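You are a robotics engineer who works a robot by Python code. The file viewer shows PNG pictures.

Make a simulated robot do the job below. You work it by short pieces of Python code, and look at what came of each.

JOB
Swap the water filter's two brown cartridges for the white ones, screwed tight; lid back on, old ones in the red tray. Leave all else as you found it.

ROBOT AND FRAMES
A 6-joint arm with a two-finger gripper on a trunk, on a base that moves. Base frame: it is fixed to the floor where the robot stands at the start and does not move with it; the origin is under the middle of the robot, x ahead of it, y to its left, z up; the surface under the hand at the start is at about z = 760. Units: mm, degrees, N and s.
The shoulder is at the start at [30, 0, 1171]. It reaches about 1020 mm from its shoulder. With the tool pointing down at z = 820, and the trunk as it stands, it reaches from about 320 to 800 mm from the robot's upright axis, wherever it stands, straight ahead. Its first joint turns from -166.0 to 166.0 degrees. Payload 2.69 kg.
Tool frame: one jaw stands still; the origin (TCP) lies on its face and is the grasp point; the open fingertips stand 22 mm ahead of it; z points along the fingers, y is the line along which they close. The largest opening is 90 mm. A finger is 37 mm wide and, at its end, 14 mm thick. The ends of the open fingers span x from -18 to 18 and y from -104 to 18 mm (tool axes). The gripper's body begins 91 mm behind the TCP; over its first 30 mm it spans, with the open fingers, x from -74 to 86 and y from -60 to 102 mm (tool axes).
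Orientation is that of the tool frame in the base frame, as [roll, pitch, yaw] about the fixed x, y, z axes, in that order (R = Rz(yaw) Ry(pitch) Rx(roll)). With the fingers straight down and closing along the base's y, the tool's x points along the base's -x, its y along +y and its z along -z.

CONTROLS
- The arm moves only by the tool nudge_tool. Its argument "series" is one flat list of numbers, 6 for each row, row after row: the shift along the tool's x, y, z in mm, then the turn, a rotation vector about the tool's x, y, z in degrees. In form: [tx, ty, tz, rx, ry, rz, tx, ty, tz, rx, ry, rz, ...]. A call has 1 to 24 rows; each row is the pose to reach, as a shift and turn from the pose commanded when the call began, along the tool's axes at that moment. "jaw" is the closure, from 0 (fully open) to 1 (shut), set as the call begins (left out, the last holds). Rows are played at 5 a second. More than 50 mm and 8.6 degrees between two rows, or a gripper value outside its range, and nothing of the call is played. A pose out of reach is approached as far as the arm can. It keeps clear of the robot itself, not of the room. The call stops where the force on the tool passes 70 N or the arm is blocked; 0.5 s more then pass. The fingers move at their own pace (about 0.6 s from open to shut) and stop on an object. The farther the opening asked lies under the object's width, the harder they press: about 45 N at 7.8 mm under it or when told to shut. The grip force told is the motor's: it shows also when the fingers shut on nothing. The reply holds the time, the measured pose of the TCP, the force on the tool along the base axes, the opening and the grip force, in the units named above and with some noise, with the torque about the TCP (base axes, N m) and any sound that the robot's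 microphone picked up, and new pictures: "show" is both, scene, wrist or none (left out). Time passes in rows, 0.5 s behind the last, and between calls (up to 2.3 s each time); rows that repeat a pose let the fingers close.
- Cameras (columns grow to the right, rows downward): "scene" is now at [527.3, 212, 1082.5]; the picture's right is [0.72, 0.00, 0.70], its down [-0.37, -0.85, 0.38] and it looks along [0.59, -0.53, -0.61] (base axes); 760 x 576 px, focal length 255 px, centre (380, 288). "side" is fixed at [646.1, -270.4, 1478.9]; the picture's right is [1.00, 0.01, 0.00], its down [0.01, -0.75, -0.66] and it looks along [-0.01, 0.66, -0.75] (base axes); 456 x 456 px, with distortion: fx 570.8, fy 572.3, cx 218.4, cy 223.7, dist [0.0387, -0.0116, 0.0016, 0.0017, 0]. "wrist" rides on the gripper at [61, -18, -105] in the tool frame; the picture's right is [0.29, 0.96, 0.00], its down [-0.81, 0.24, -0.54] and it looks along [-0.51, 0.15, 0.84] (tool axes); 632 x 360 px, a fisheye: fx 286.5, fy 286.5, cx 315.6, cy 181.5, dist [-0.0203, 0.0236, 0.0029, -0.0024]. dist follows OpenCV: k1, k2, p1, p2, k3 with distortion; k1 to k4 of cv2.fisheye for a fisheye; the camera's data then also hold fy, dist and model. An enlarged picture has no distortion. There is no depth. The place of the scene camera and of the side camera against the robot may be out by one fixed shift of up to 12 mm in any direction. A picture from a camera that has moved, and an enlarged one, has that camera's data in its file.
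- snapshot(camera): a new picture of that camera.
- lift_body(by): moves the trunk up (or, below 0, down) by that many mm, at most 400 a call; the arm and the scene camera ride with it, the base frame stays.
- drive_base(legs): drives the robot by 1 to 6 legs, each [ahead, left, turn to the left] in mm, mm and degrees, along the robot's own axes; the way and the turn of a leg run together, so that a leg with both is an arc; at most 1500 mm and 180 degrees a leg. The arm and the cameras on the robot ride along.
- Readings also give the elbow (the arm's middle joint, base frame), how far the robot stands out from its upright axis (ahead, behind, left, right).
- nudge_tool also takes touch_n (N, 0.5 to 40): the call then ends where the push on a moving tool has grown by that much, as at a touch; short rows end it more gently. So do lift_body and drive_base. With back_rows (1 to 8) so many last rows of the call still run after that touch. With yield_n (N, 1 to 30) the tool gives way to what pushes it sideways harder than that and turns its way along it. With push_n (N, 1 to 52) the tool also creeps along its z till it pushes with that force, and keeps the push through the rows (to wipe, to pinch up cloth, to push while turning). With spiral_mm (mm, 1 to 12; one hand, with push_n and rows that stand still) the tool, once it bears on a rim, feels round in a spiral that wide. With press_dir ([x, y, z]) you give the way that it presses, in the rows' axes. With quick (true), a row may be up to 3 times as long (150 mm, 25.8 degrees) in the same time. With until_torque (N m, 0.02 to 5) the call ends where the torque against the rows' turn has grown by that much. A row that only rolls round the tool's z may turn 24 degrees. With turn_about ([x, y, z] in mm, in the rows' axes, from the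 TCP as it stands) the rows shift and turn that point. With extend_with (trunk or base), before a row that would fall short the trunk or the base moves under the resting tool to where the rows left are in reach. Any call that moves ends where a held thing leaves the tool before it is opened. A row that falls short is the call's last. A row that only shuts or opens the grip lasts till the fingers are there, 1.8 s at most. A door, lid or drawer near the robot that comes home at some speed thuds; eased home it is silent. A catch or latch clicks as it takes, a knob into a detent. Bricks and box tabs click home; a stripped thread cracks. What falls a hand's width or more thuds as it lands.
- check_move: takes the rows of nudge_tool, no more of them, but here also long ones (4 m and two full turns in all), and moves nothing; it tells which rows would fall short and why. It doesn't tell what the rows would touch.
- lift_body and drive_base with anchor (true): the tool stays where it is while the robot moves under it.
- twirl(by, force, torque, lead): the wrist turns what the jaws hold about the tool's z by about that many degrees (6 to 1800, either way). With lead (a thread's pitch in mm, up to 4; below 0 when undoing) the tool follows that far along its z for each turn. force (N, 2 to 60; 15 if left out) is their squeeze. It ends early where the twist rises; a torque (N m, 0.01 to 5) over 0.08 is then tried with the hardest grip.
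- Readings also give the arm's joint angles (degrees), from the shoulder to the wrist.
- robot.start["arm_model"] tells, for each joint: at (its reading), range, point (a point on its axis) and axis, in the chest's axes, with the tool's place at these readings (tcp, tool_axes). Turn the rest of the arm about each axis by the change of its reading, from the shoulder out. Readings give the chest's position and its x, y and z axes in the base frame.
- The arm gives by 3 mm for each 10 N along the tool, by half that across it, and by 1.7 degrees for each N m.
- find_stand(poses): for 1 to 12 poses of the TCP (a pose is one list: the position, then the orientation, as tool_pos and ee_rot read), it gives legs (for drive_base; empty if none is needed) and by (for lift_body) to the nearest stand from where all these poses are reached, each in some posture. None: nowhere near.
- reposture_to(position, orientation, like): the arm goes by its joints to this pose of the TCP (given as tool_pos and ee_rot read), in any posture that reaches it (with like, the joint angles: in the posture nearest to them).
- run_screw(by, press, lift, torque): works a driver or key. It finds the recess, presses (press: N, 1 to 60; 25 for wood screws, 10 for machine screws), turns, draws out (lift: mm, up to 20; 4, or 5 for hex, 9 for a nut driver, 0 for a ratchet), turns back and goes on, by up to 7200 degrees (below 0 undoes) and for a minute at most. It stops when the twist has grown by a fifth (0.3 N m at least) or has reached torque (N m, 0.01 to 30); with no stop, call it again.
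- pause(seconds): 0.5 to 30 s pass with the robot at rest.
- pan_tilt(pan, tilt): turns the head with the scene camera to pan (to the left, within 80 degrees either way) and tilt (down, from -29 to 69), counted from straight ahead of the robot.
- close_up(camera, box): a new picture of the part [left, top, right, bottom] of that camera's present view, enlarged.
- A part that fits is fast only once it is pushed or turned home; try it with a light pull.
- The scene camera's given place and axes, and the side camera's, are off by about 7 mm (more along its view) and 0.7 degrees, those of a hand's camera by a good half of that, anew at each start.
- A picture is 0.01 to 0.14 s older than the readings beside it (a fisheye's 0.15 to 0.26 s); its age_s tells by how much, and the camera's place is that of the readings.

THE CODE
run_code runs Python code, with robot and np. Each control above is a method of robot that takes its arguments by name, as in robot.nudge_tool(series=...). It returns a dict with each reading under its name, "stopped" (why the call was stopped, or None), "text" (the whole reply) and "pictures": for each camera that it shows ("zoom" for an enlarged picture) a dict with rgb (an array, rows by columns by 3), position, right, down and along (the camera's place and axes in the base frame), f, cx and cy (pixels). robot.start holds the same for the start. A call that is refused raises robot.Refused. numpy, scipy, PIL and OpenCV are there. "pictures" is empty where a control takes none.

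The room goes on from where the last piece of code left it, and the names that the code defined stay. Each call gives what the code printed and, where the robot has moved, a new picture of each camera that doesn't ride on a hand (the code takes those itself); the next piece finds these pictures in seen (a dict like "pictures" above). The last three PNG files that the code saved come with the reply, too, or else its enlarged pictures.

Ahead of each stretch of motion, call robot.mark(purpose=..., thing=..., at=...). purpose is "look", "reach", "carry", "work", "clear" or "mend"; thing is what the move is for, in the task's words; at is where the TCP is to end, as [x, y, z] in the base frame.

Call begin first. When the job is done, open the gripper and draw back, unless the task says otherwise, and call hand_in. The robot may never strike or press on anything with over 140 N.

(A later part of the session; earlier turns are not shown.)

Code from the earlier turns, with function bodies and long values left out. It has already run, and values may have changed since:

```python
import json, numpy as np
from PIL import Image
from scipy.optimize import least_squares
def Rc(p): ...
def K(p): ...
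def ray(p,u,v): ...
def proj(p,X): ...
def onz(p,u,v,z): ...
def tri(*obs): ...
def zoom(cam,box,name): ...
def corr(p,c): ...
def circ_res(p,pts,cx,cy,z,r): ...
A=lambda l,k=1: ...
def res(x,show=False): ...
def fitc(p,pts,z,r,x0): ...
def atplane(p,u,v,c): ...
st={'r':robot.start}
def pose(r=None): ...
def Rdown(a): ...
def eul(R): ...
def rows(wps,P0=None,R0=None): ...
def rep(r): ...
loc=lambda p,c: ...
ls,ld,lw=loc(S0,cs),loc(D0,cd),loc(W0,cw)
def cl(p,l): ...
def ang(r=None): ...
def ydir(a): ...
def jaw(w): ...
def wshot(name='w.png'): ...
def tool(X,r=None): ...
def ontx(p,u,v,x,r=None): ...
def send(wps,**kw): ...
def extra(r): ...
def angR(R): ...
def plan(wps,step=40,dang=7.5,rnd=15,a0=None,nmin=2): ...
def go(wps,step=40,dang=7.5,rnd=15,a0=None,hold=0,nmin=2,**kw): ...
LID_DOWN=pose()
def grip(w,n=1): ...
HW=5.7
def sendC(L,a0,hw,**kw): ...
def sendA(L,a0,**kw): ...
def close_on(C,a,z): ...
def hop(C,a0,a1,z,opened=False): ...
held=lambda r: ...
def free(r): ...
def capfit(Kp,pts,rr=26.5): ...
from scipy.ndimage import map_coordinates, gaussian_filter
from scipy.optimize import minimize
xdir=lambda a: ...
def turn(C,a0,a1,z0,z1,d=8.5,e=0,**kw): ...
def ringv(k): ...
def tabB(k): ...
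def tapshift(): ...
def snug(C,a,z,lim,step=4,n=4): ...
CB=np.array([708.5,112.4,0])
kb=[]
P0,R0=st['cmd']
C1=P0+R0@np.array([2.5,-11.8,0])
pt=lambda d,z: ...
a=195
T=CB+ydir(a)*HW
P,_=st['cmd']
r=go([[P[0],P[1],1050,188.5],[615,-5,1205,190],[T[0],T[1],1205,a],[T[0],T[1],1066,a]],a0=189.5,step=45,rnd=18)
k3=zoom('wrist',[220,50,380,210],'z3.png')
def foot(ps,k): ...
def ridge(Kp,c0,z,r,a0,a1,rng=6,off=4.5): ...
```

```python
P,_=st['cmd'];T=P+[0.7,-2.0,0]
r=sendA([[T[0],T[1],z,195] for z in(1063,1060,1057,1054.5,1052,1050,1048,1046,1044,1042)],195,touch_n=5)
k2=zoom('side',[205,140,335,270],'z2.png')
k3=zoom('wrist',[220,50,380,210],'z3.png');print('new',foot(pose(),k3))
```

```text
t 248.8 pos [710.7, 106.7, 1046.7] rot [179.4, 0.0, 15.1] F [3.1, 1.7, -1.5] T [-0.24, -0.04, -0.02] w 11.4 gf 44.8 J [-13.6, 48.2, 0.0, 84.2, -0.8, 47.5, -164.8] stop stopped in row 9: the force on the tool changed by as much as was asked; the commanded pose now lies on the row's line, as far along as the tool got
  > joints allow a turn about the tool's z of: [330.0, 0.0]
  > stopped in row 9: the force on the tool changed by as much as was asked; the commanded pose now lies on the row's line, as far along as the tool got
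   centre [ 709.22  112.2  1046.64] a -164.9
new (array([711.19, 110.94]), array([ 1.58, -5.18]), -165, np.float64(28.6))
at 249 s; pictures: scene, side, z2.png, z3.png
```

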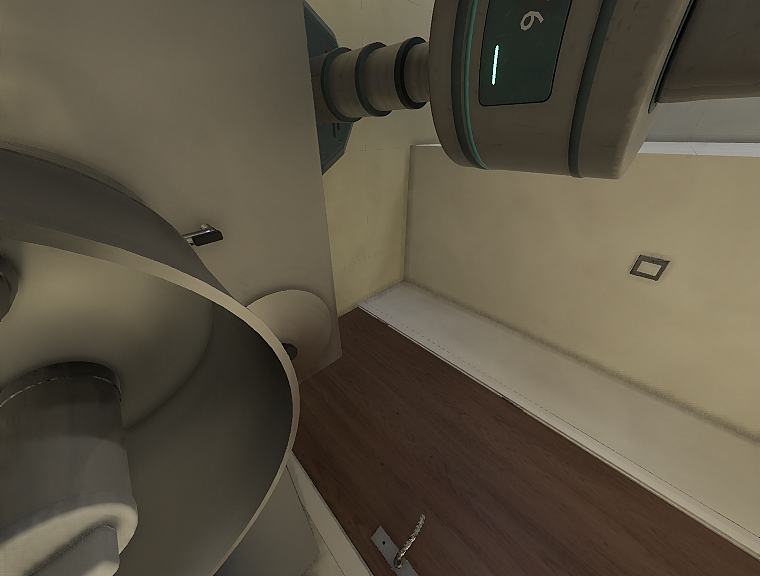

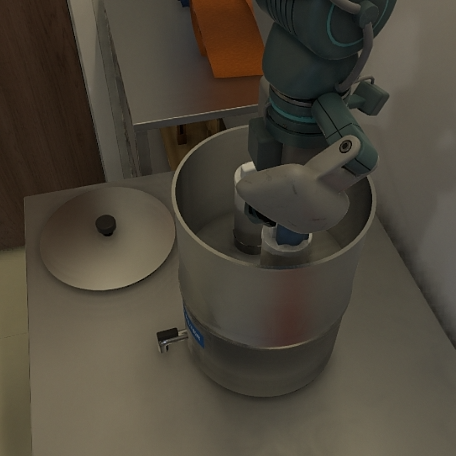

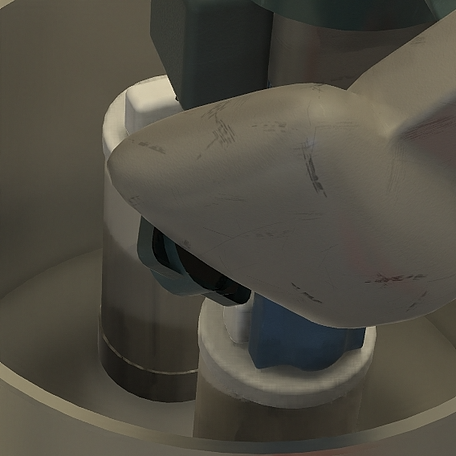

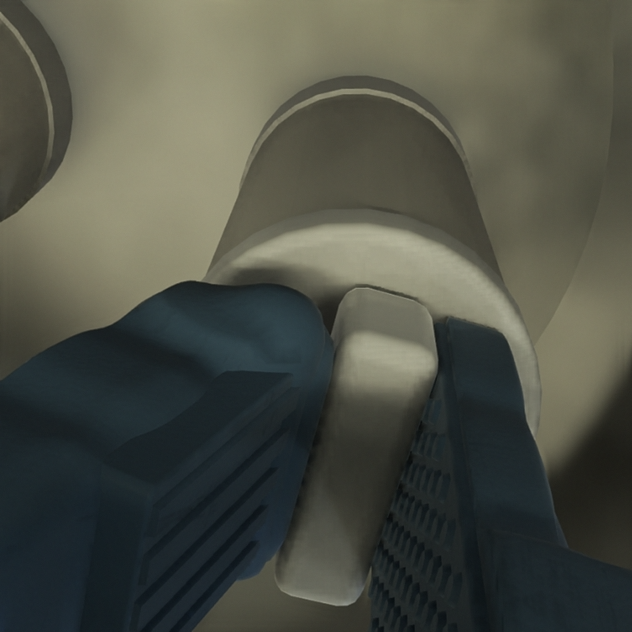

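```python
st['cmd']=(np.array([T[0],T[1],1046.7]),Rdown(195))
robot.mark(purpose='work',thing='near white cartridge',at=list(CB+HW*ydir(15)+[0,0,1041]))
r=turn(CB,195,-135,1044.6,1043.2,e=-1.2,until_torque=0.35)
kc=[k2,zoom('side',[205,140,335,270],'z1.png')]
zc=1044.0
if not r['stopped'] and np.hypot(*r['contact_force'][:2])<8:
  for i in range(4):
    r=hop(CB,-135,45,zc)
    if not held(r): break
    r=turn(CB,45,-135,zc,zc-0.9,until_torque=0.3)
    kc.append(zoom('side',[205,140,335,270],'z2.png'));print('tap',tapshift())
    zc-=0.87
    if r['stopped'] or np.hypot(*r['contact_force'][:2])>8: break
k3=zoom('wrist',[220,50,380,210],'z3.png')
```

```text
t 253.1 pos [704.5, 115.3, 1046.1] rot [179.7, 0.1, -150.2] F [-1.3, -2.4, 4.5] T [0.25, 0.05, -0.04] w 11.4 gf 45.0 J [-14.3, 48.4, 0.0, 84.1, 0.4, 47.4, 0.3] stop None
  > joints allow a turn about the tool's z of: [170.0, -170.0]
   centre [ 707.33  110.35 1046.07] a 29.8
t 257.4 pos [711.3, 108.9, 1045.5] rot [179.7, 0.0, 45.0] F [1.4, -3.3, 1.5] T [-0.21, -0.24, 0.04] w 11.4 gf 44.7 J [-13.6, 48.7, 0.0, 83.5, -0.6, 47.5, 165.1] stop None
  > joints allow a turn about the tool's z of: [0.0, -330.0]
   centre [ 707.27  112.93 1045.47] a -135.0
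t 258.3 pos [711.7, 108.8, 1045.5] rot [179.4, -0.1, 44.8] F [-1.4, -2.4, 0.5] T [-0.02, -0.01, 0.01] w 27.9 gf 0.1 J [-13.6, 48.8, 0.0, 83.4, -0.8, 47.5, 165.4] stop None
  > mean force: [-0.09, -1.69, 0.68]
  > joints allow a turn about the tool's z of: [0.0, -330.0]
t 261.6 pos [701.1, 118.7, 1045.3] rot [180.0, 0.0, -134.7] F [0.4, 0.8, 0.8] T [0.02, 0.02, 0.02] w 27.9 gf 0.2 J [-14.7, 48.1, 0.0, 84.7, 0.1, 46.9, -14.4] stop None
  > joints allow a turn about the tool's z of: [180.0, -150.0]
   centre [ 705.15  114.69 1045.3 ] a 45.3
t 262.4 pos [704.4, 115.9, 1046.0] rot [179.6, 0.0, -134.9] F [2.7, -2.0, 1.3] T [0.29, 0.19, -0.02] w 11.0 gf 44.8 J [-14.4, 48.3, 0.0, 84.3, 0.3, 47.3, -14.8] stop None
  > joints allow a turn about the tool's z of: [180.0, -150.0]
   centre [ 708.44  111.88 1045.96] a 45.1
t 267.3 pos [711.7, 107.9, 1045.0] rot [179.7, 0.0, 45.1] F [1.0, -3.6, 1.4] T [-0.17, -0.24, 0.01] w 11.0 gf 44.7 J [-13.6, 48.6, 0.0, 83.8, -0.6, 47.3, 165.0] stop None
  > joints allow a turn about the tool's z of: [0.0, -330.0]
   centre [ 707.66  111.92 1044.97] a -134.9
tap (1, 0)
t 267.8 pos [711.9, 107.7, 1045.0] rot [180.0, 0.0, 44.9] F [2.1, -3.5, 0.9] T [-0.03, -0.02, 0.03] w 28.1 gf 0.1 J [-13.5, 48.7, 0.0, 83.7, -0.2, 47.5, 164.8] stop None
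  > mean force: [1.04, -3.22, 1.49]
  > joints allow a turn about the tool's z of: [0.0, -330.0]
t 271.3 pos [702.2, 119.1, 1045.2] rot [-179.8, 0.1, -134.8] F [-0.1, -0.3, -0.8] T [0.02, 0.03, 0.01] w 28.1 gf 0.1 J [-14.8, 48.1, 0.0, 84.8, -0.2, 46.7, -14.1] stop None
  > joints allow a turn about the tool's z of: [180.0, -150.0]
   centre [ 706.24  115.08 1045.22] a 45.2
t 271.7 pos [705.3, 117.2, 1044.6] rot [-179.8, 0.0, -134.9] F [1.3, -0.5, 1.6] T [0.3, 0.16, -0.01] w 11.6 gf 36.5 J [-14.5, 48.4, 0.0, 84.3, -0.1, 47.1, -14.5] stop None
  > joints allow a turn about the tool's z of: [180.0, -150.0]
   centre [ 709.34  113.18 1044.62] a 45.1
t 276.7 pos [710.5, 107.8, 1044.1] rot [179.6, 0.1, 45.2] F [-2.4, -3.2, 2.0] T [-0.14, -0.27, 0.06] w 11.1 gf 45.0 J [-13.5, 48.8, 0.0, 83.7, -0.6, 47.3, 164.9] stop None
  > joints allow a turn about the tool's z of: [0.0, -330.0]
   centre [ 706.46  111.82 1044.06] a -134.8
tap (0, 0)
t 278.1 pos [710.8, 107.7, 1044.1] rot [179.4, 0.2, 44.9] F [0.5, -1.5, 1.1] T [0.04, 0.0, 0.02] w 27.8 gf 0.1 J [-13.6, 48.7, 0.0, 83.8, -0.7, 47.2, 165.2] stop None
  > mean force: [-0.65, -1.66, 1.24]
  > joints allow a turn about the tool's z of: [0.0, -330.0]
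t 281.6 pos [701.8, 119.1, 1043.5] rot [179.9, 0.2, -135.0] F [0.8, 0.6, 0.3] T [0.03, 0.03, -0.01] w 27.8 gf 0.1 J [-14.8, 48.3, 0.0, 84.6, 0.1, 46.8, -14.2] stop None
  > joints allow a turn about the tool's z of: [180.0, -150.0]
   centre [ 705.83  115.07 1043.49] a 45.0
t 282.3 pos [704.5, 117.1, 1043.9] rot [179.5, 0.0, -135.1] F [3.9, -2.3, 0.4] T [0.18, 0.19, -0.01] w 11.0 gf 44.6 J [-14.3, 48.5, 0.0, 84.1, 0.6, 47.3, -14.9] stop None
  > joints allow a turn about the tool's z of: [180.0, -150.0]
   centre [ 708.52  113.06 1043.85] a 44.9
t 287.2 pos [710.9, 107.0, 1042.6] rot [179.4, 0.0, 45.4] F [-2.4, -4.4, 1.6] T [-0.12, -0.29, 0.05] w 11.0 gf 44.4 J [-13.6, 48.8, 0.0, 83.9, -0.7, 47.0, 164.8] stop None
  > joints allow a turn about the tool's z of: [0.0, -330.0]
   centre [ 706.84  111.   1042.54] a -134.6
tap (0, 0)
t 288.9 pos [711.3, 106.9, 1042.6] rot [179.3, 0.0, 45.4] F [0.1, -2.2, 1.0] T [0.04, -0.02, -0.01] w 27.7 gf 0.0 J [-13.6, 48.7, 0.0, 84.0, -0.8, 47.0, 164.9] stop None
  > mean force: [-0.61, -1.38, 1.49]
  > joints allow a turn about the tool's z of: [0.0, -330.0]
t 292.1 pos [701.2, 120.6, 1044.1] rot [-179.5, 0.1, -135.0] F [-0.2, 0.5, 1.4] T [0.02, -0.04, 0.01] w 27.7 gf 0.2 J [-15.0, 48.3, 0.0, 84.7, -0.5, 46.5, -13.6] stop None
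  > joints allow a turn about the tool's z of: [180.0, -150.0]
   centre [ 705.23  116.57 1044.15] a 45.0
t 292.7 pos [704.5, 115.8, 1042.4] rot [-179.9, 0.1, -135.0] F [-0.2, -0.1, 1.5] T [0.34, 0.23, 0.0] w 11.4 gf 44.8 J [-14.5, 48.5, 0.0, 84.4, -0.1, 46.7, -14.4] stop None
  > joints allow a turn about the tool's z of: [180.0, -150.0]
   centre [ 708.53  111.77 1042.41] a 45.0
t 297.7 pos [711.0, 106.2, 1042.4] rot [179.5, 0.0, 45.0] F [1.8, -2.9, 2.8] T [-0.19, 0.06, 0.0] w 10.8 gf 44.6 J [-13.6, 48.8, 0.0, 83.9, -0.8, 47.1, 165.3] stop None
  > joints allow a turn about the tool's z of: [0.0, -330.0]
   centre [ 706.97  110.23 1042.35] a -135.0
tap (0, 0)
at 298 s; pictures: scene, side, z1.png, z2.png, z3.png
```

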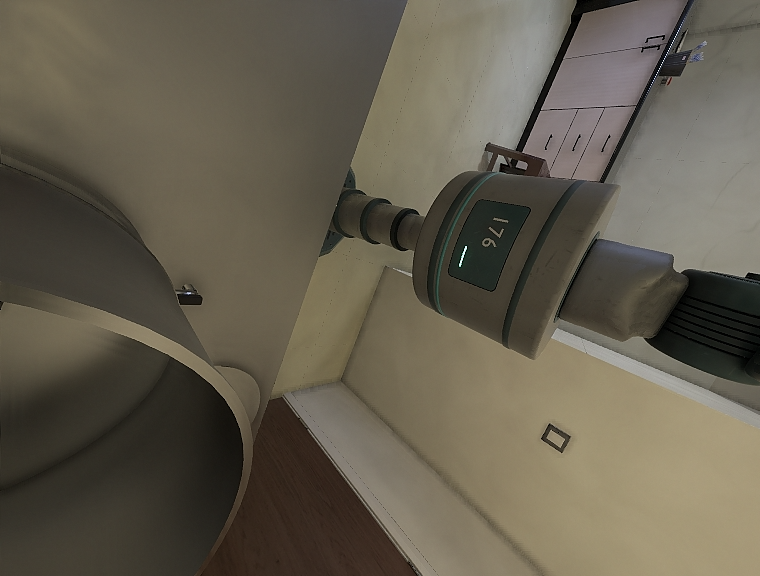

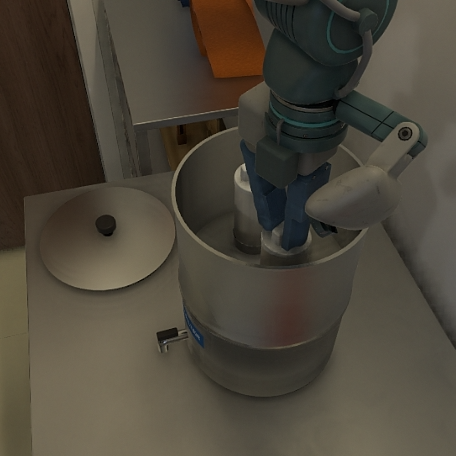

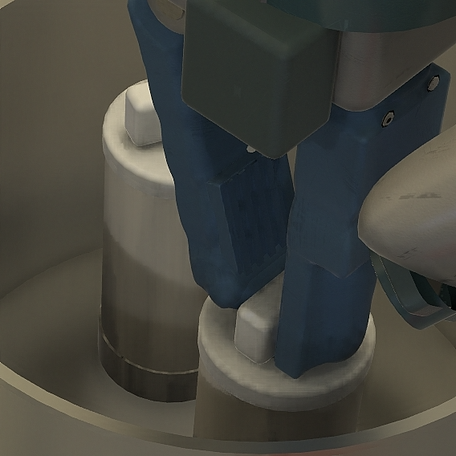

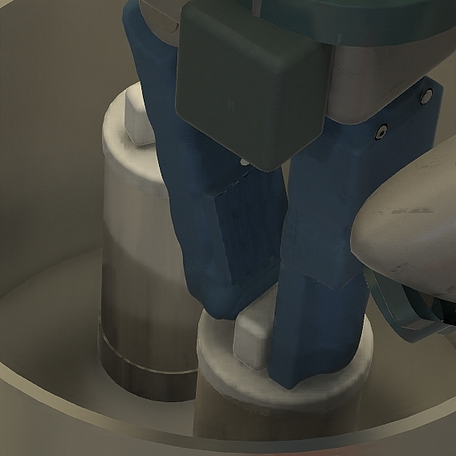

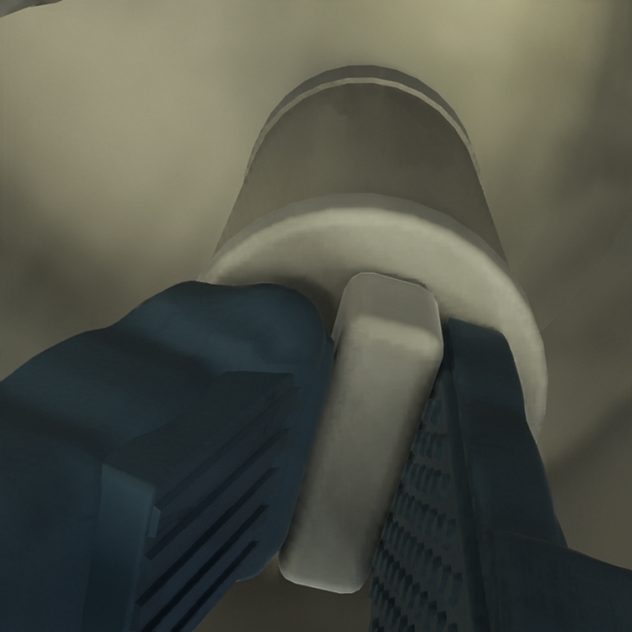

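```python
CB=np.array([708.5,112.0,0])
r=hop(CB,-135,45,1040.3)
if held(r):
    r=turn(CB,45,18.5,1039.5,1038,d=5,until_torque=0.5)
    if not r['stopped']: a=snug(CB,18.5,1038,0.55,step=3,n=4)
k2=zoom('side',[205,140,335,270],'z2.png')
k3=zoom('wrist',[220,50,380,210],'z3.png')
```

```text
t 298.2 pos [712.3, 107.9, 1041.6] rot [179.9, 0.2, 44.9] F [-1.0, -3.3, 1.5] T [-0.03, -0.02, 0.03] w 27.9 gf 0.1 J [-13.5, 49.1, 0.0, 83.4, -0.3, 47.5, 164.9] stop None
  > mean force: [-0.12, -2.61, 1.49]
  > joints allow a turn about the tool's z of: [0.0, -330.0]
t 301.5 pos [701.9, 119.3, 1041.8] rot [-179.8, 0.1, -135.0] F [-0.8, 1.1, 2.8] T [-0.03, 0.02, 0.03] w 27.9 gf 0.1 J [-14.8, 48.5, 0.0, 84.6, -0.2, 46.6, -13.9] stop None
  > joints allow a turn about the tool's z of: [180.0, -150.0]
   centre [ 705.93  115.27 1041.82] a 45.0
t 302.2 pos [703.9, 116.4, 1043.1] rot [179.8, 0.1, -135.0] F [-0.6, 0.8, 2.3] T [0.25, 0.3, 0.06] w 11.4 gf 44.5 J [-14.3, 48.6, 0.0, 84.3, 0.3, 46.9, -14.8] stop None
  > joints allow a turn about the tool's z of: [180.0, -150.0]
   centre [ 707.93  112.37 1043.08] a 45.0
t 304.0 pos [707.2, 118.2, 1042.8] rot [179.6, 0.1, -161.1] F [1.9, 1.3, 5.0] T [0.25, 0.1, 0.28] w 11.4 gf 44.9 J [-14.2, 48.9, 0.0, 83.8, 0.6, 47.0, 11.1] stop None
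  > joints allow a turn about the tool's z of: [160.0, -180.0]
   centre [ 709.05  112.81 1042.76] a 18.9
t 304.7 pos [707.4, 118.3, 1042.8] rot [179.6, 0.1, -164.0] F [0.4, 0.1, 5.0] T [0.25, 0.11, 0.25] w 11.4 gf 44.6 J [-14.2, 49.0, 0.0, 83.6, 0.5, 47.1, 13.9] stop None
  > joints allow a turn about the tool's z of: [150.0, -180.0]
   a 15.5 16.0 Tz 0.25 tap (0, 0)
t 305.5 pos [707.6, 118.3, 1042.8] rot [179.9, 0.0, -165.6] F [1.3, -0.1, 5.1] T [0.23, 0.06, 0.93] w 11.4 gf 44.8 J [-14.3, 49.0, 0.0, 83.6, 0.3, 47.1, 15.9] stop None
  > joints allow a turn about the tool's z of: [150.0, -190.0]
   a 12.5 14.4 Tz 0.93 tap (0, 0)
at 305 s; pictures: scene, side, z2.png, z3.png
```

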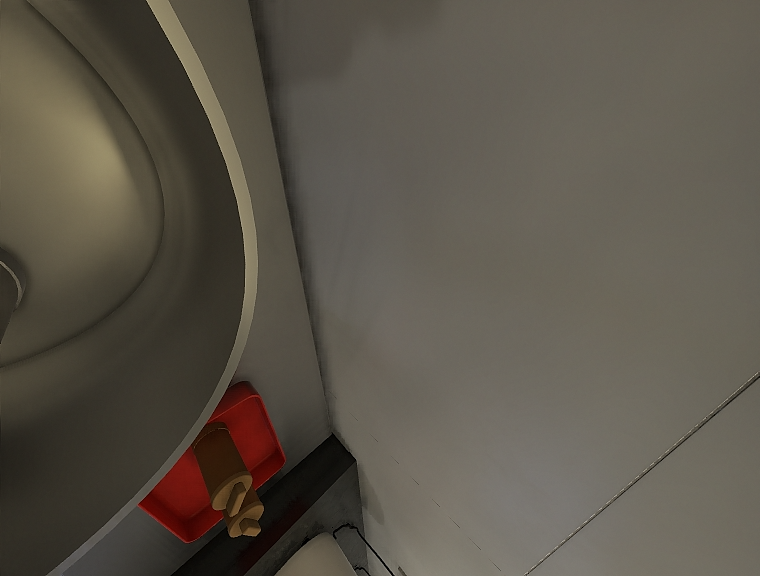

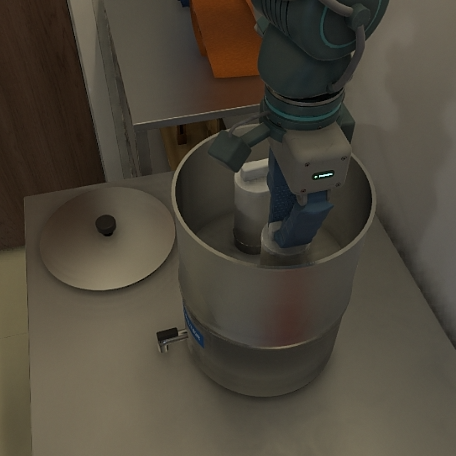

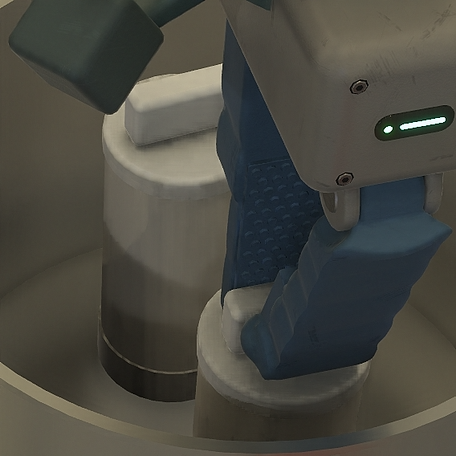

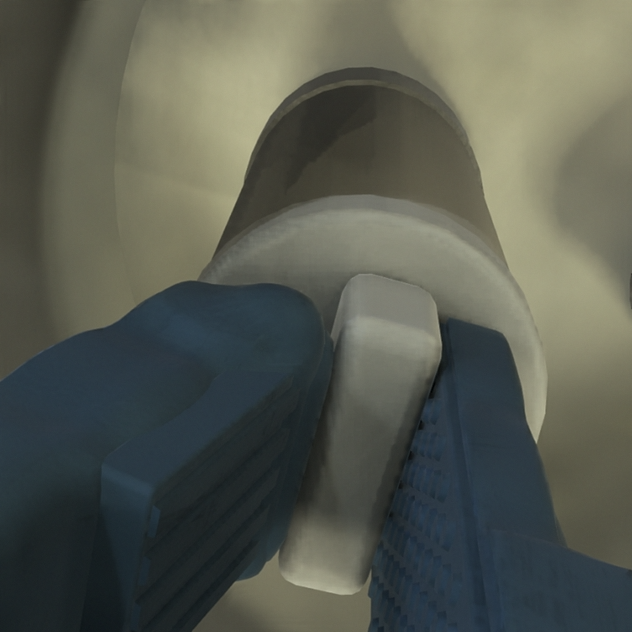

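```python
U=CB+10*ydir(14.5)
robot.mark(purpose='clear',thing='near white cartridge',at=[U[0],U[1],1090])
grip(28)
r=sendA([[U[0],U[1],1048,14.5],[U[0],U[1],1066,14.5],[U[0]-6,U[1]+5,1085,15],[U[0]-22,U[1]+19,1096,16]],12.5)
T=LID_DOWN[0]+5*ydir(16)
robot.mark(purpose='reach',thing='water filter lid',at=list(LID_DOWN[0]))
r=go([[480,315,1096,16],[T[0],T[1],1030,16],[T[0],T[1],840,16]],step=45,rnd=25,jaw=jaw(50))
k1=zoom('wrist',[230,70,370,210],'z1.png')
b3=zoom('side',[165,100,390,325],'z2.png');Image.fromarray(b3['rgb']).resize((912,912),Image.LANCZOS).save('z2.png')
```

```text
t 306.4 pos [707.6, 118.5, 1042.8] rot [179.6, 0.0, -165.3] F [-1.9, 0.5, 1.6] T [-0.02, -0.03, 0.02] w 28.0 gf 0.1 J [-14.2, 49.0, 0.0, 83.6, 0.5, 47.1, 15.4] stop None
  > mean force: [-0.83, 0.44, 1.5]
  > joints allow a turn about the tool's z of: [150.0, -190.0]
t 307.7 pos [681.9, 141.4, 1097.1] rot [-179.6, 0.1, -164.1] F [0.0, 0.1, 0.9] T [-0.01, 0.0, 0.02] w 28.0 gf 0.0 J [-17.5, 43.3, 0.0, 84.9, -0.5, 51.5, 18.0] stop None
  > joints allow a turn about the tool's z of: [150.0, -190.0]
   centre [ 683.46  135.92 1097.14] a 15.9
t 311.4 pos [449.6, 341.5, 839.4] rot [-179.6, 0.0, -164.1] F [0.6, 0.9, 0.8] T [0.02, -0.02, -0.02] w 50.1 gf 0.0 J [-45.9, 68.8, 0.0, 80.3, -0.7, 30.9, 46.7] stop None
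  > joints allow a turn about the tool's z of: [120.0, -220.0]
at 311 s; pictures: scene, side, z1.png, z2.png
```

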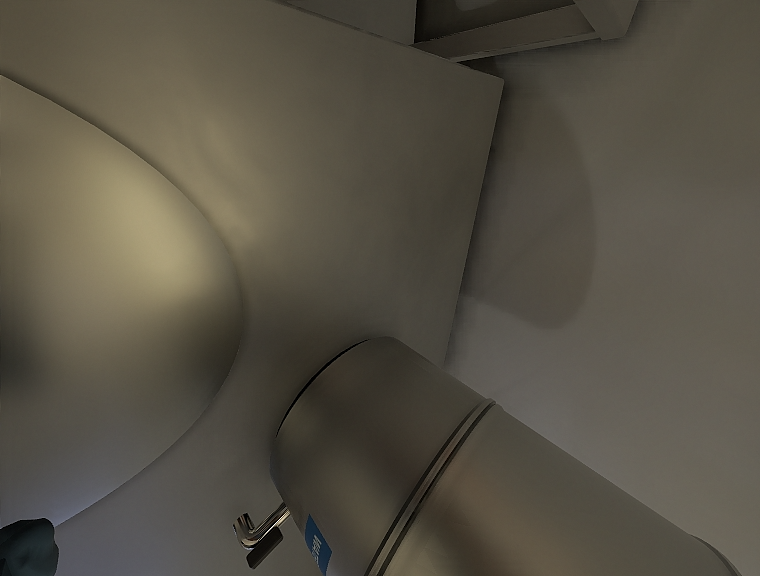

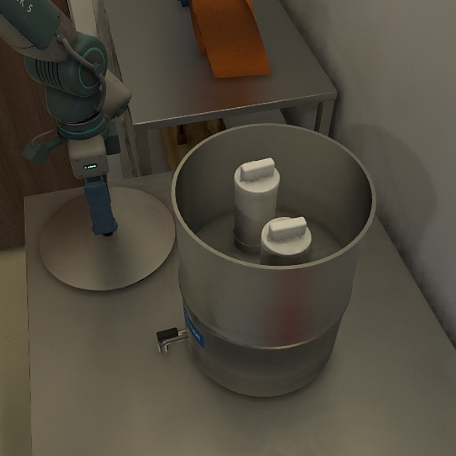

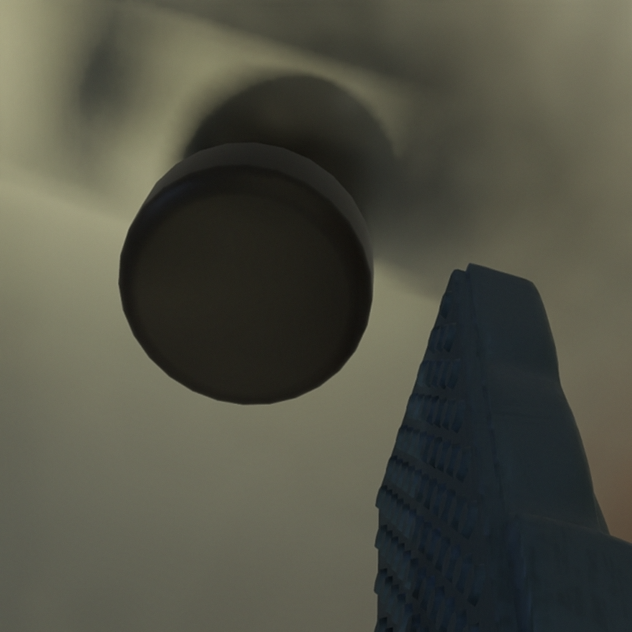

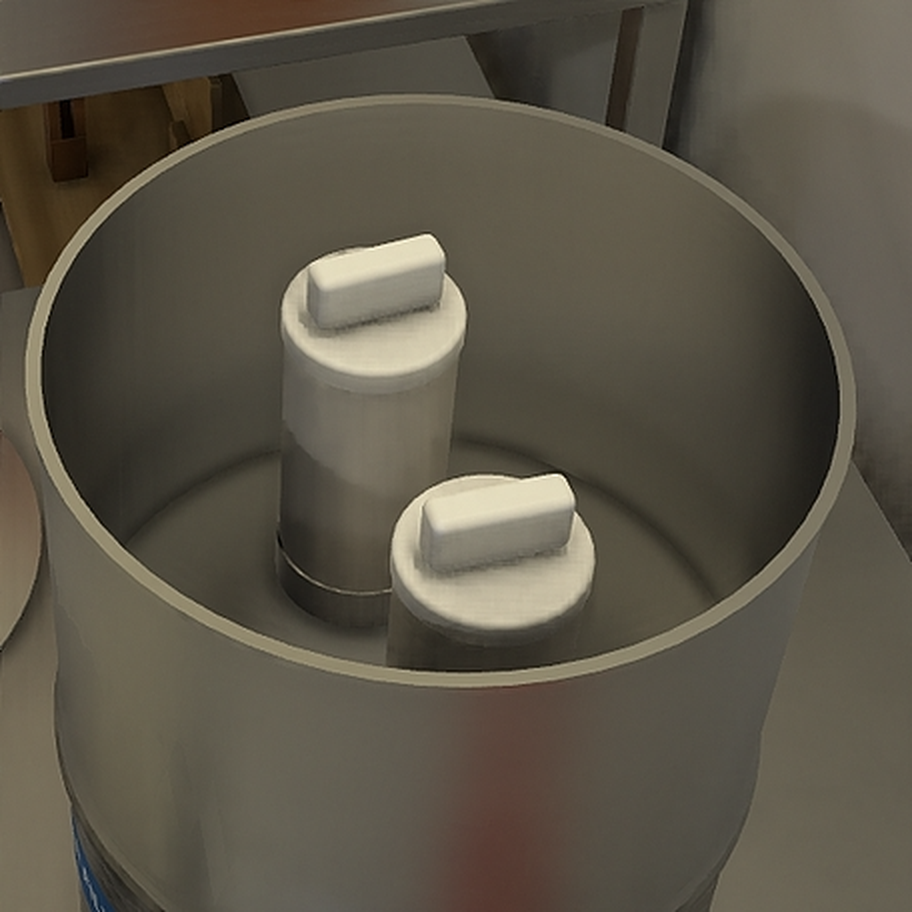

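```python
rimo=A([(25,375),(65,250),(185,145),(320,102),(430,94),(590,120),(750,209),(857,400),(798,560),(650,661),(480,688),(290,658),(110,560)],2)
f=least_squares(lambda x:circ_res(cl(b3,ld),rimo,x[0],x[1],1045,x[2]),[698,156,106]);print('rim',f.x,f.fun.round(1));RIM1=f.x
K1=cl(k1,lw);f=least_squares(lambda x:circ_res(K1,[(119,280),(133,335),(180,384),(250,405),(320,380),(366,320)],x[0],x[1],x[2],16.05),[455,322,800]);print(f.x,tool(f.x))
kt=tool(f.x);P0,R0=st['cmd'];KN2=P0+R0@np.array([kt[0]-1.2,kt[1]-0.3,0])
pt=lambda d,z: list(KN2[:2]+d*ydir(16)[:2])+[z,16]
r=sendA([pt(20,833),pt(20,821),pt(19.5,810),pt(18,804),pt(16.3,802)],16)
if np.linalg.norm(r['contact_force'])<8: r=grip(0)
if 28<r['grip_width']<34:
    FC=np.array([694.3,156.2,0]);T=FC+15.5*ydir(16)
    robot.mark(purpose='carry',thing='water filter lid',at=[T[0],T[1],1078])
    P,_=st['cmd']
    r=go([[P[0],P[1],1060,16],[475,320,1125,16],[T[0],T[1],1120,16],[T[0],T[1],1096,16]],step=45,rnd=15)
W8=wshot()
b4=zoom('side',[160,80,400,320],'z2.png');Image.fromarray(b4['rgb']).resize((912,912),Image.LANCZOS).save('z2.png')
```

```text
rim [696.53 160.28 108.03] [ 0.9  0.2  0.5 -0.5 -0.6 -0.3 -1.2  1.   0.6  1.3 -1.3 -2.5  1. ]
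[454.49 323.13 798.35] [  0.33 -18.72  41.18]
t 312.7 pos [450.0, 341.3, 801.5] rot [-179.6, -0.1, -164.1] F [-0.2, -0.3, 0.3] T [0.0, -0.05, 0.02] w 50.1 gf 0.1 J [-45.8, 73.4, 0.0, 77.1, -0.7, 29.5, 46.6] stop None
  > joints allow a turn about the tool's z of: [120.0, -220.0]
   centre [451.56 335.82 801.54] a 15.9
t 313.5 pos [449.9, 341.5, 802.0] rot [-179.9, -0.1, -164.0] F [-1.2, -0.5, 1.0] T [0.0, -0.01, 0.0] w 30.6 gf 45.0 J [-45.7, 73.3, 0.0, 77.2, -0.1, 29.4, 46.0] stop None
  > mean force: [0.0, -0.35, 0.32]
  > joints allow a turn about the tool's z of: [120.0, -220.0]
t 317.3 pos [691.2, 171.0, 1099.1] rot [-179.9, 0.4, -163.9] F [-0.4, -0.5, -2.6] T [0.03, -0.04, -0.01] w 30.6 gf 44.8 J [-19.2, 46.0, 0.0, 79.3, -0.3, 54.2, 19.5] stop None
  > joints allow a turn about the tool's z of: [150.0, -190.0]
at 317 s; pictures: scene, side, w.png, z2.png
```

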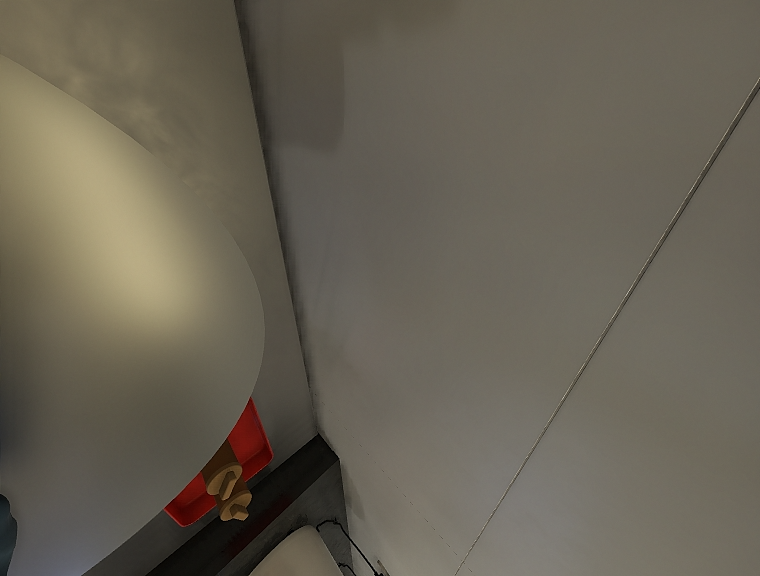

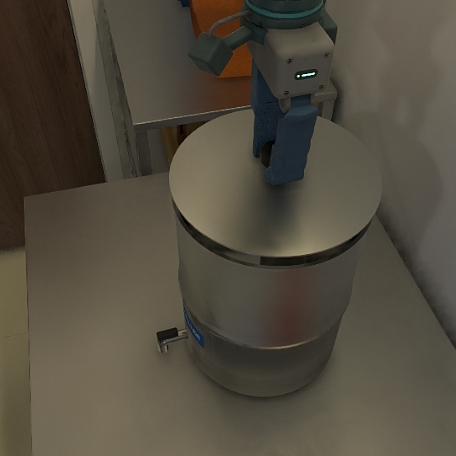

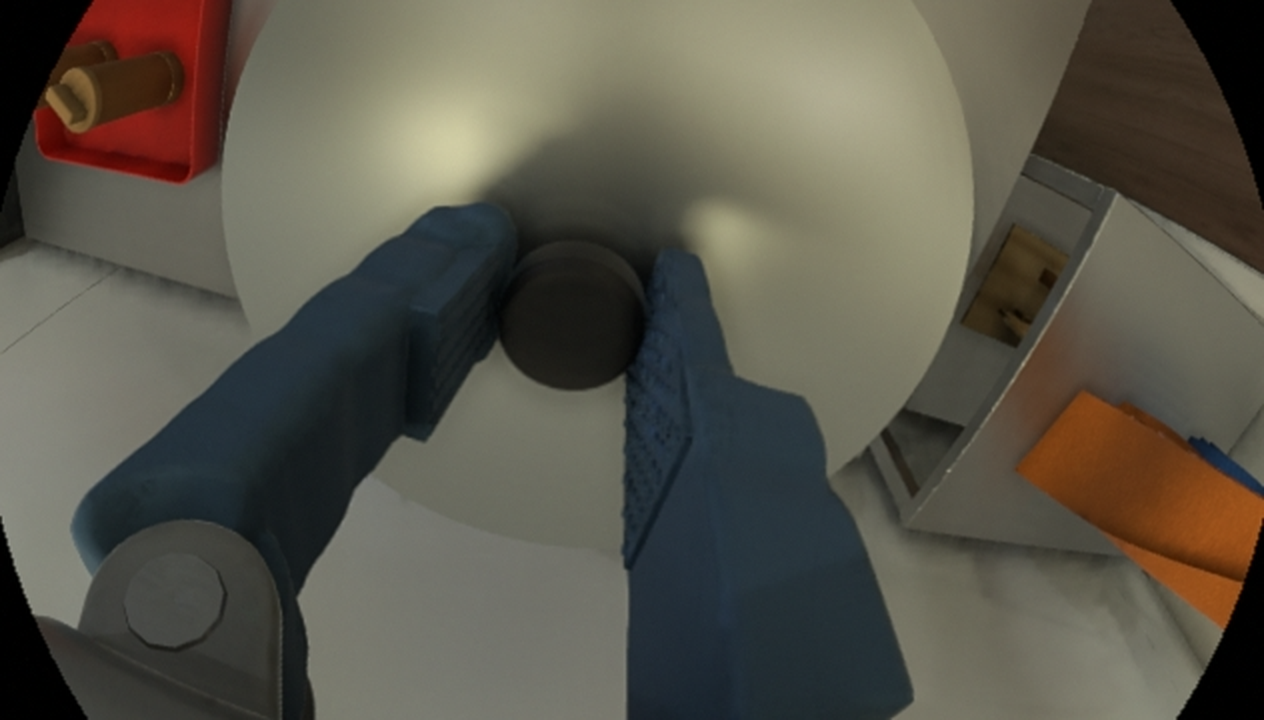

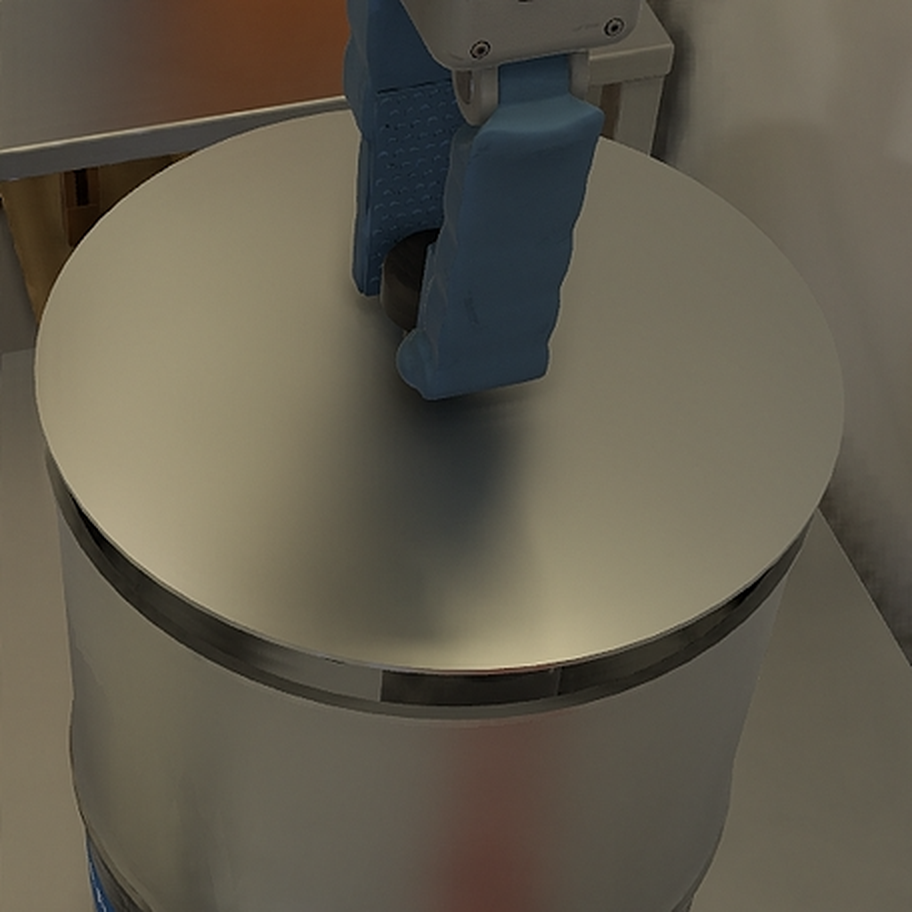

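```python
P,_=st['cmd'];T=P+[-0.5,0.4,0]
r=sendA([[T[0],T[1],z,16] for z in(1093,1090,1087,1084,1081,1078,1075,1072,1070)],16,touch_n=8)
b4=zoom('side',[160,80,400,320],'z2.png');Image.fromarray(b4['rgb']).resize((912,912),Image.LANCZOS).save('z2.png')
```

```text
t 319.7 pos [689.6, 172.7, 1078.9] rot [-179.8, 0.3, -164.0] F [0.1, -1.9, -1.6] T [-0.03, 0.02, -0.05] w 30.6 gf 44.6 J [-19.3, 47.7, 0.0, 79.5, -0.3, 52.4, 19.7] stop stopped in row 9: the force on the tool changed by as much as was asked; the commanded pose now lies on the row's line, as far along as the tool got
  > joints allow a turn about the tool's z of: [150.0, -190.0]
  > stopped in row 9: the force on the tool changed by as much as was asked; the commanded pose now lies on the row's line, as far along as the tool got
   centre [ 691.17  167.22 1078.92] a 16.0
at 320 s; pictures: scene, side, z2.png
```

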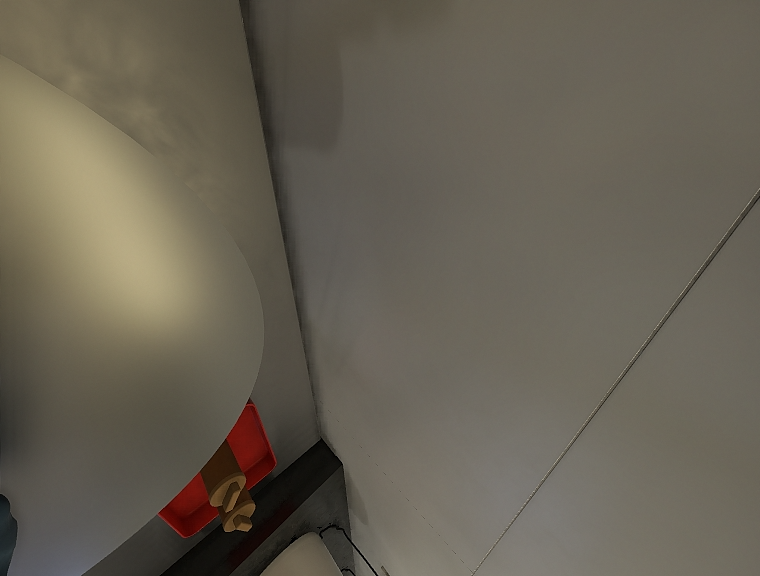

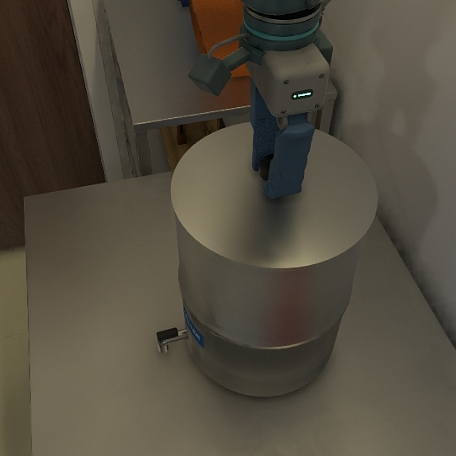

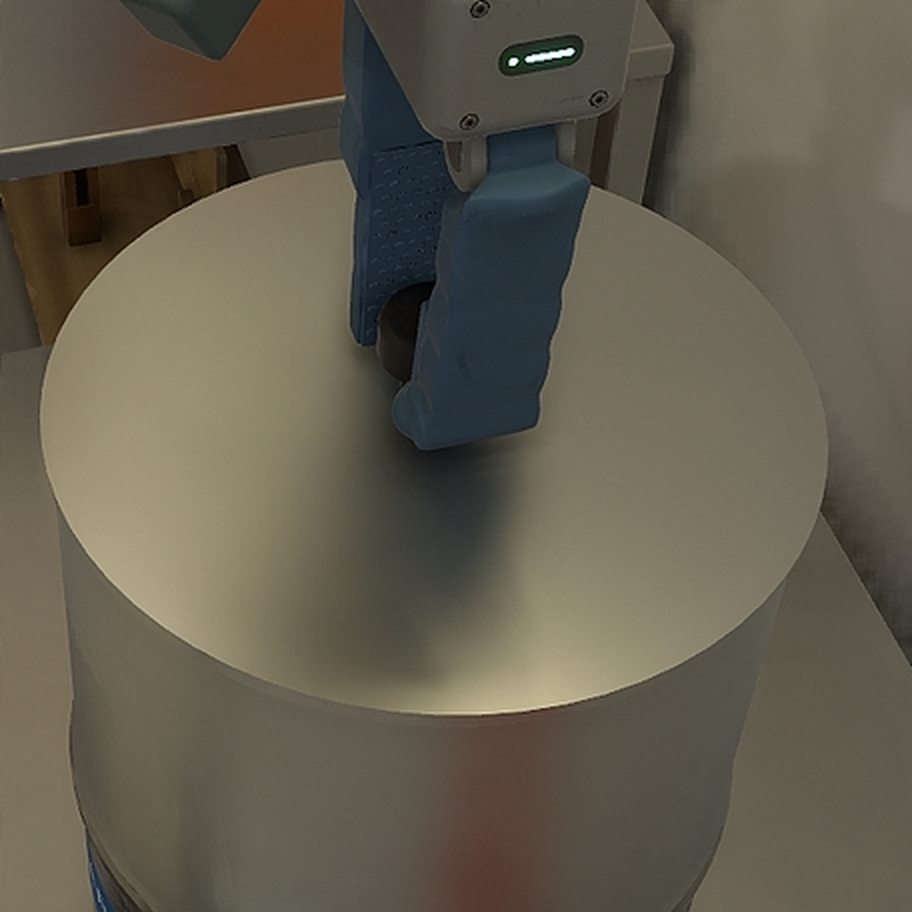

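```python
st['cmd']=(np.array([T[0],T[1],1078.5]),Rdown(16))
U=T+4*ydir(16)
robot.mark(purpose='clear',thing='water filter lid',at=[480,70,1130])
grip(50)
r=sendA([[U[0],U[1],1084,16],[U[0],U[1],1104,16],[U[0]-6,U[1]-3,1126,16]],16)
r=go([[640,150,1140,16],[480,70,1130,16]],step=45,jaw=0.0)
W9=wshot()
b4=zoom('side',[140,110,400,400],'z2.png');Image.fromarray(b4['rgb']).resize((912,912),Image.LANCZOS).save('z2.png')
```

```text
t 320.4 pos [689.9, 170.3, 1077.9] rot [-179.8, 0.3, -164.0] F [-0.8, 1.4, -0.5] T [0.0, 0.03, 0.02] w 49.6 gf 0.0 J [-19.3, 47.6, 0.0, 79.7, -0.3, 52.3, 19.7] stop None
  > mean force: [-0.32, 0.21, 0.07]
  > joints allow a turn about the tool's z of: [150.0, -190.0]
t 321.5 pos [681.8, 172.7, 1126.3] rot [-179.8, 0.3, -164.0] F [0.1, -0.4, 0.0] T [-0.01, -0.03, 0.0] w 49.6 gf 0.0 J [-19.8, 43.5, 0.0, 79.7, -0.3, 56.5, 20.2] stop None
  > joints allow a turn about the tool's z of: [150.0, -190.0]
   centre [ 683.37  167.22 1126.32] a 16.0
t 323.2 pos [480.6, 70.8, 1127.9] rot [-179.8, 0.4, -164.0] F [0.8, -1.0, 0.2] T [-0.01, 0.02, -0.01] w 89.7 gf 0.0 J [-24.7, 18.5, 0.0, 124.6, -0.6, 36.5, 25.4] stop None
  > joints allow a turn about the tool's z of: [140.0, -190.0]
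at 323 s; pictures: scene, side, w.png, z2.png
```

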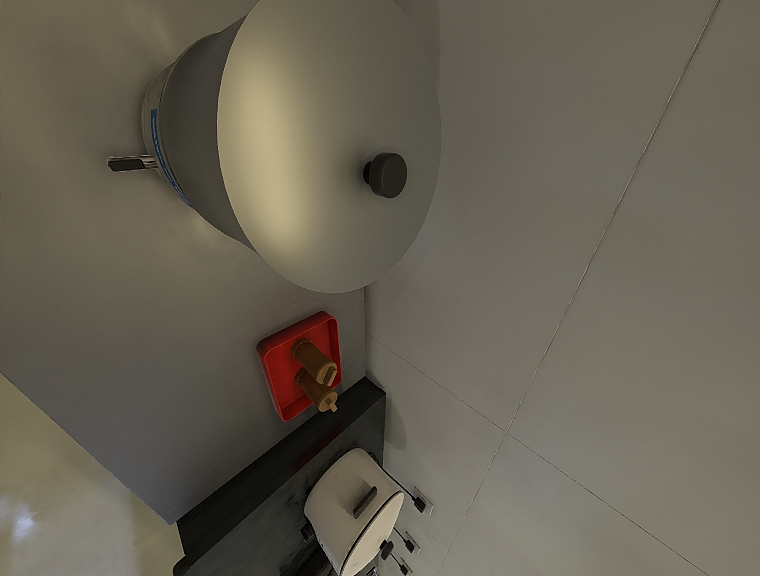

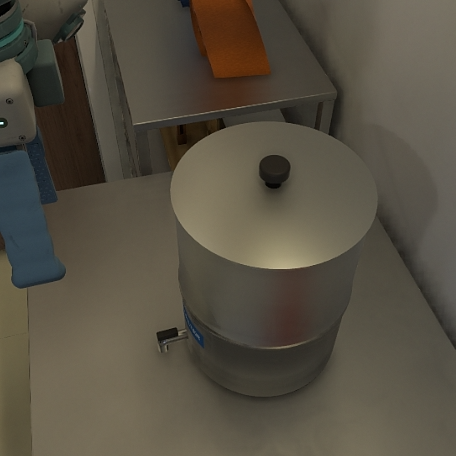

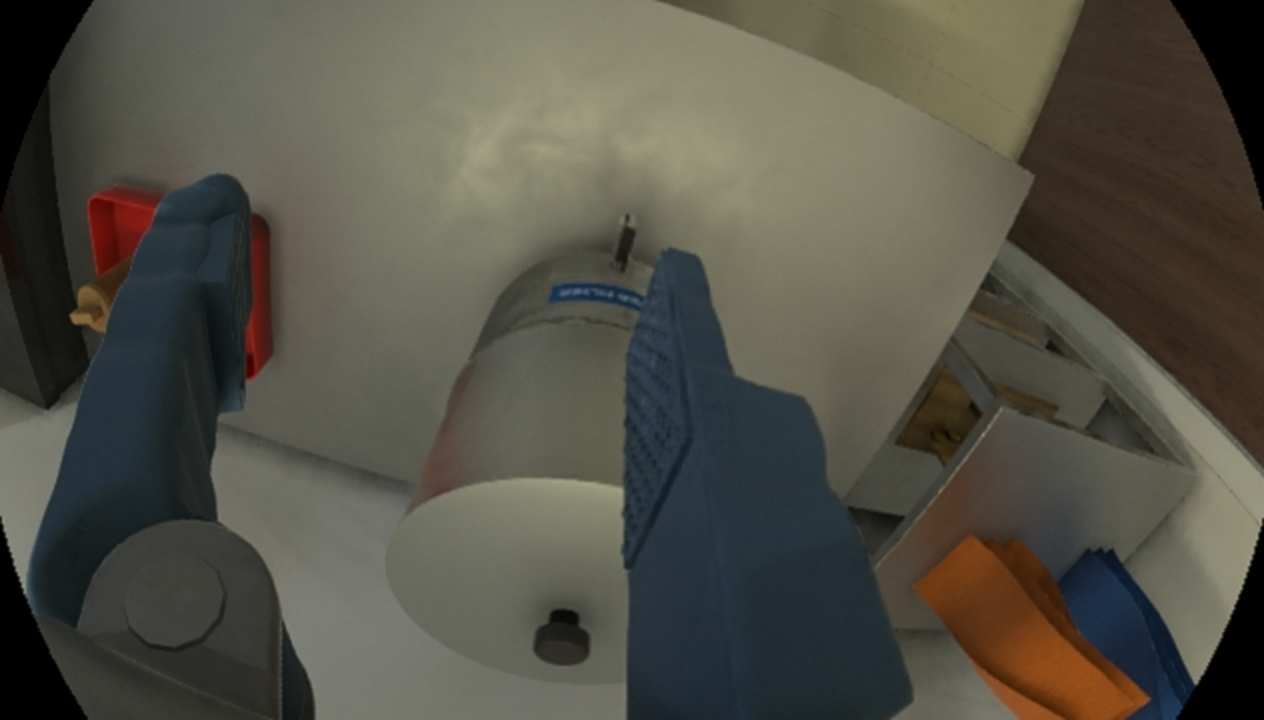

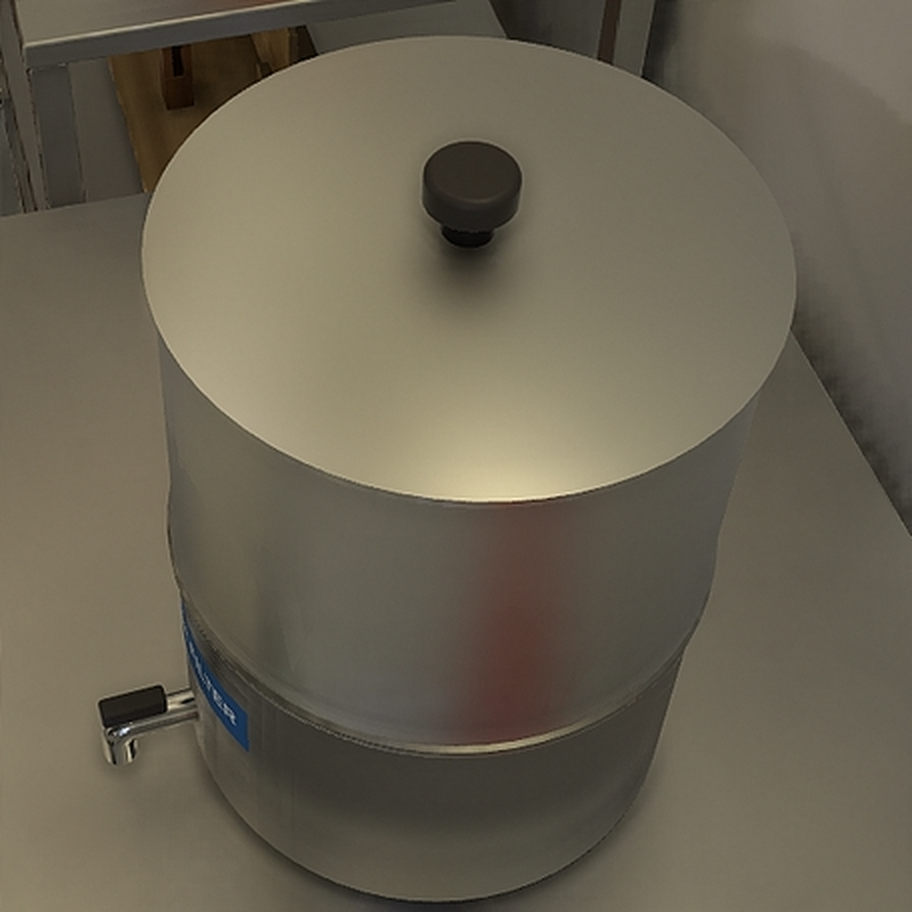

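Request:
hand_in()

```text
Handed in.
```

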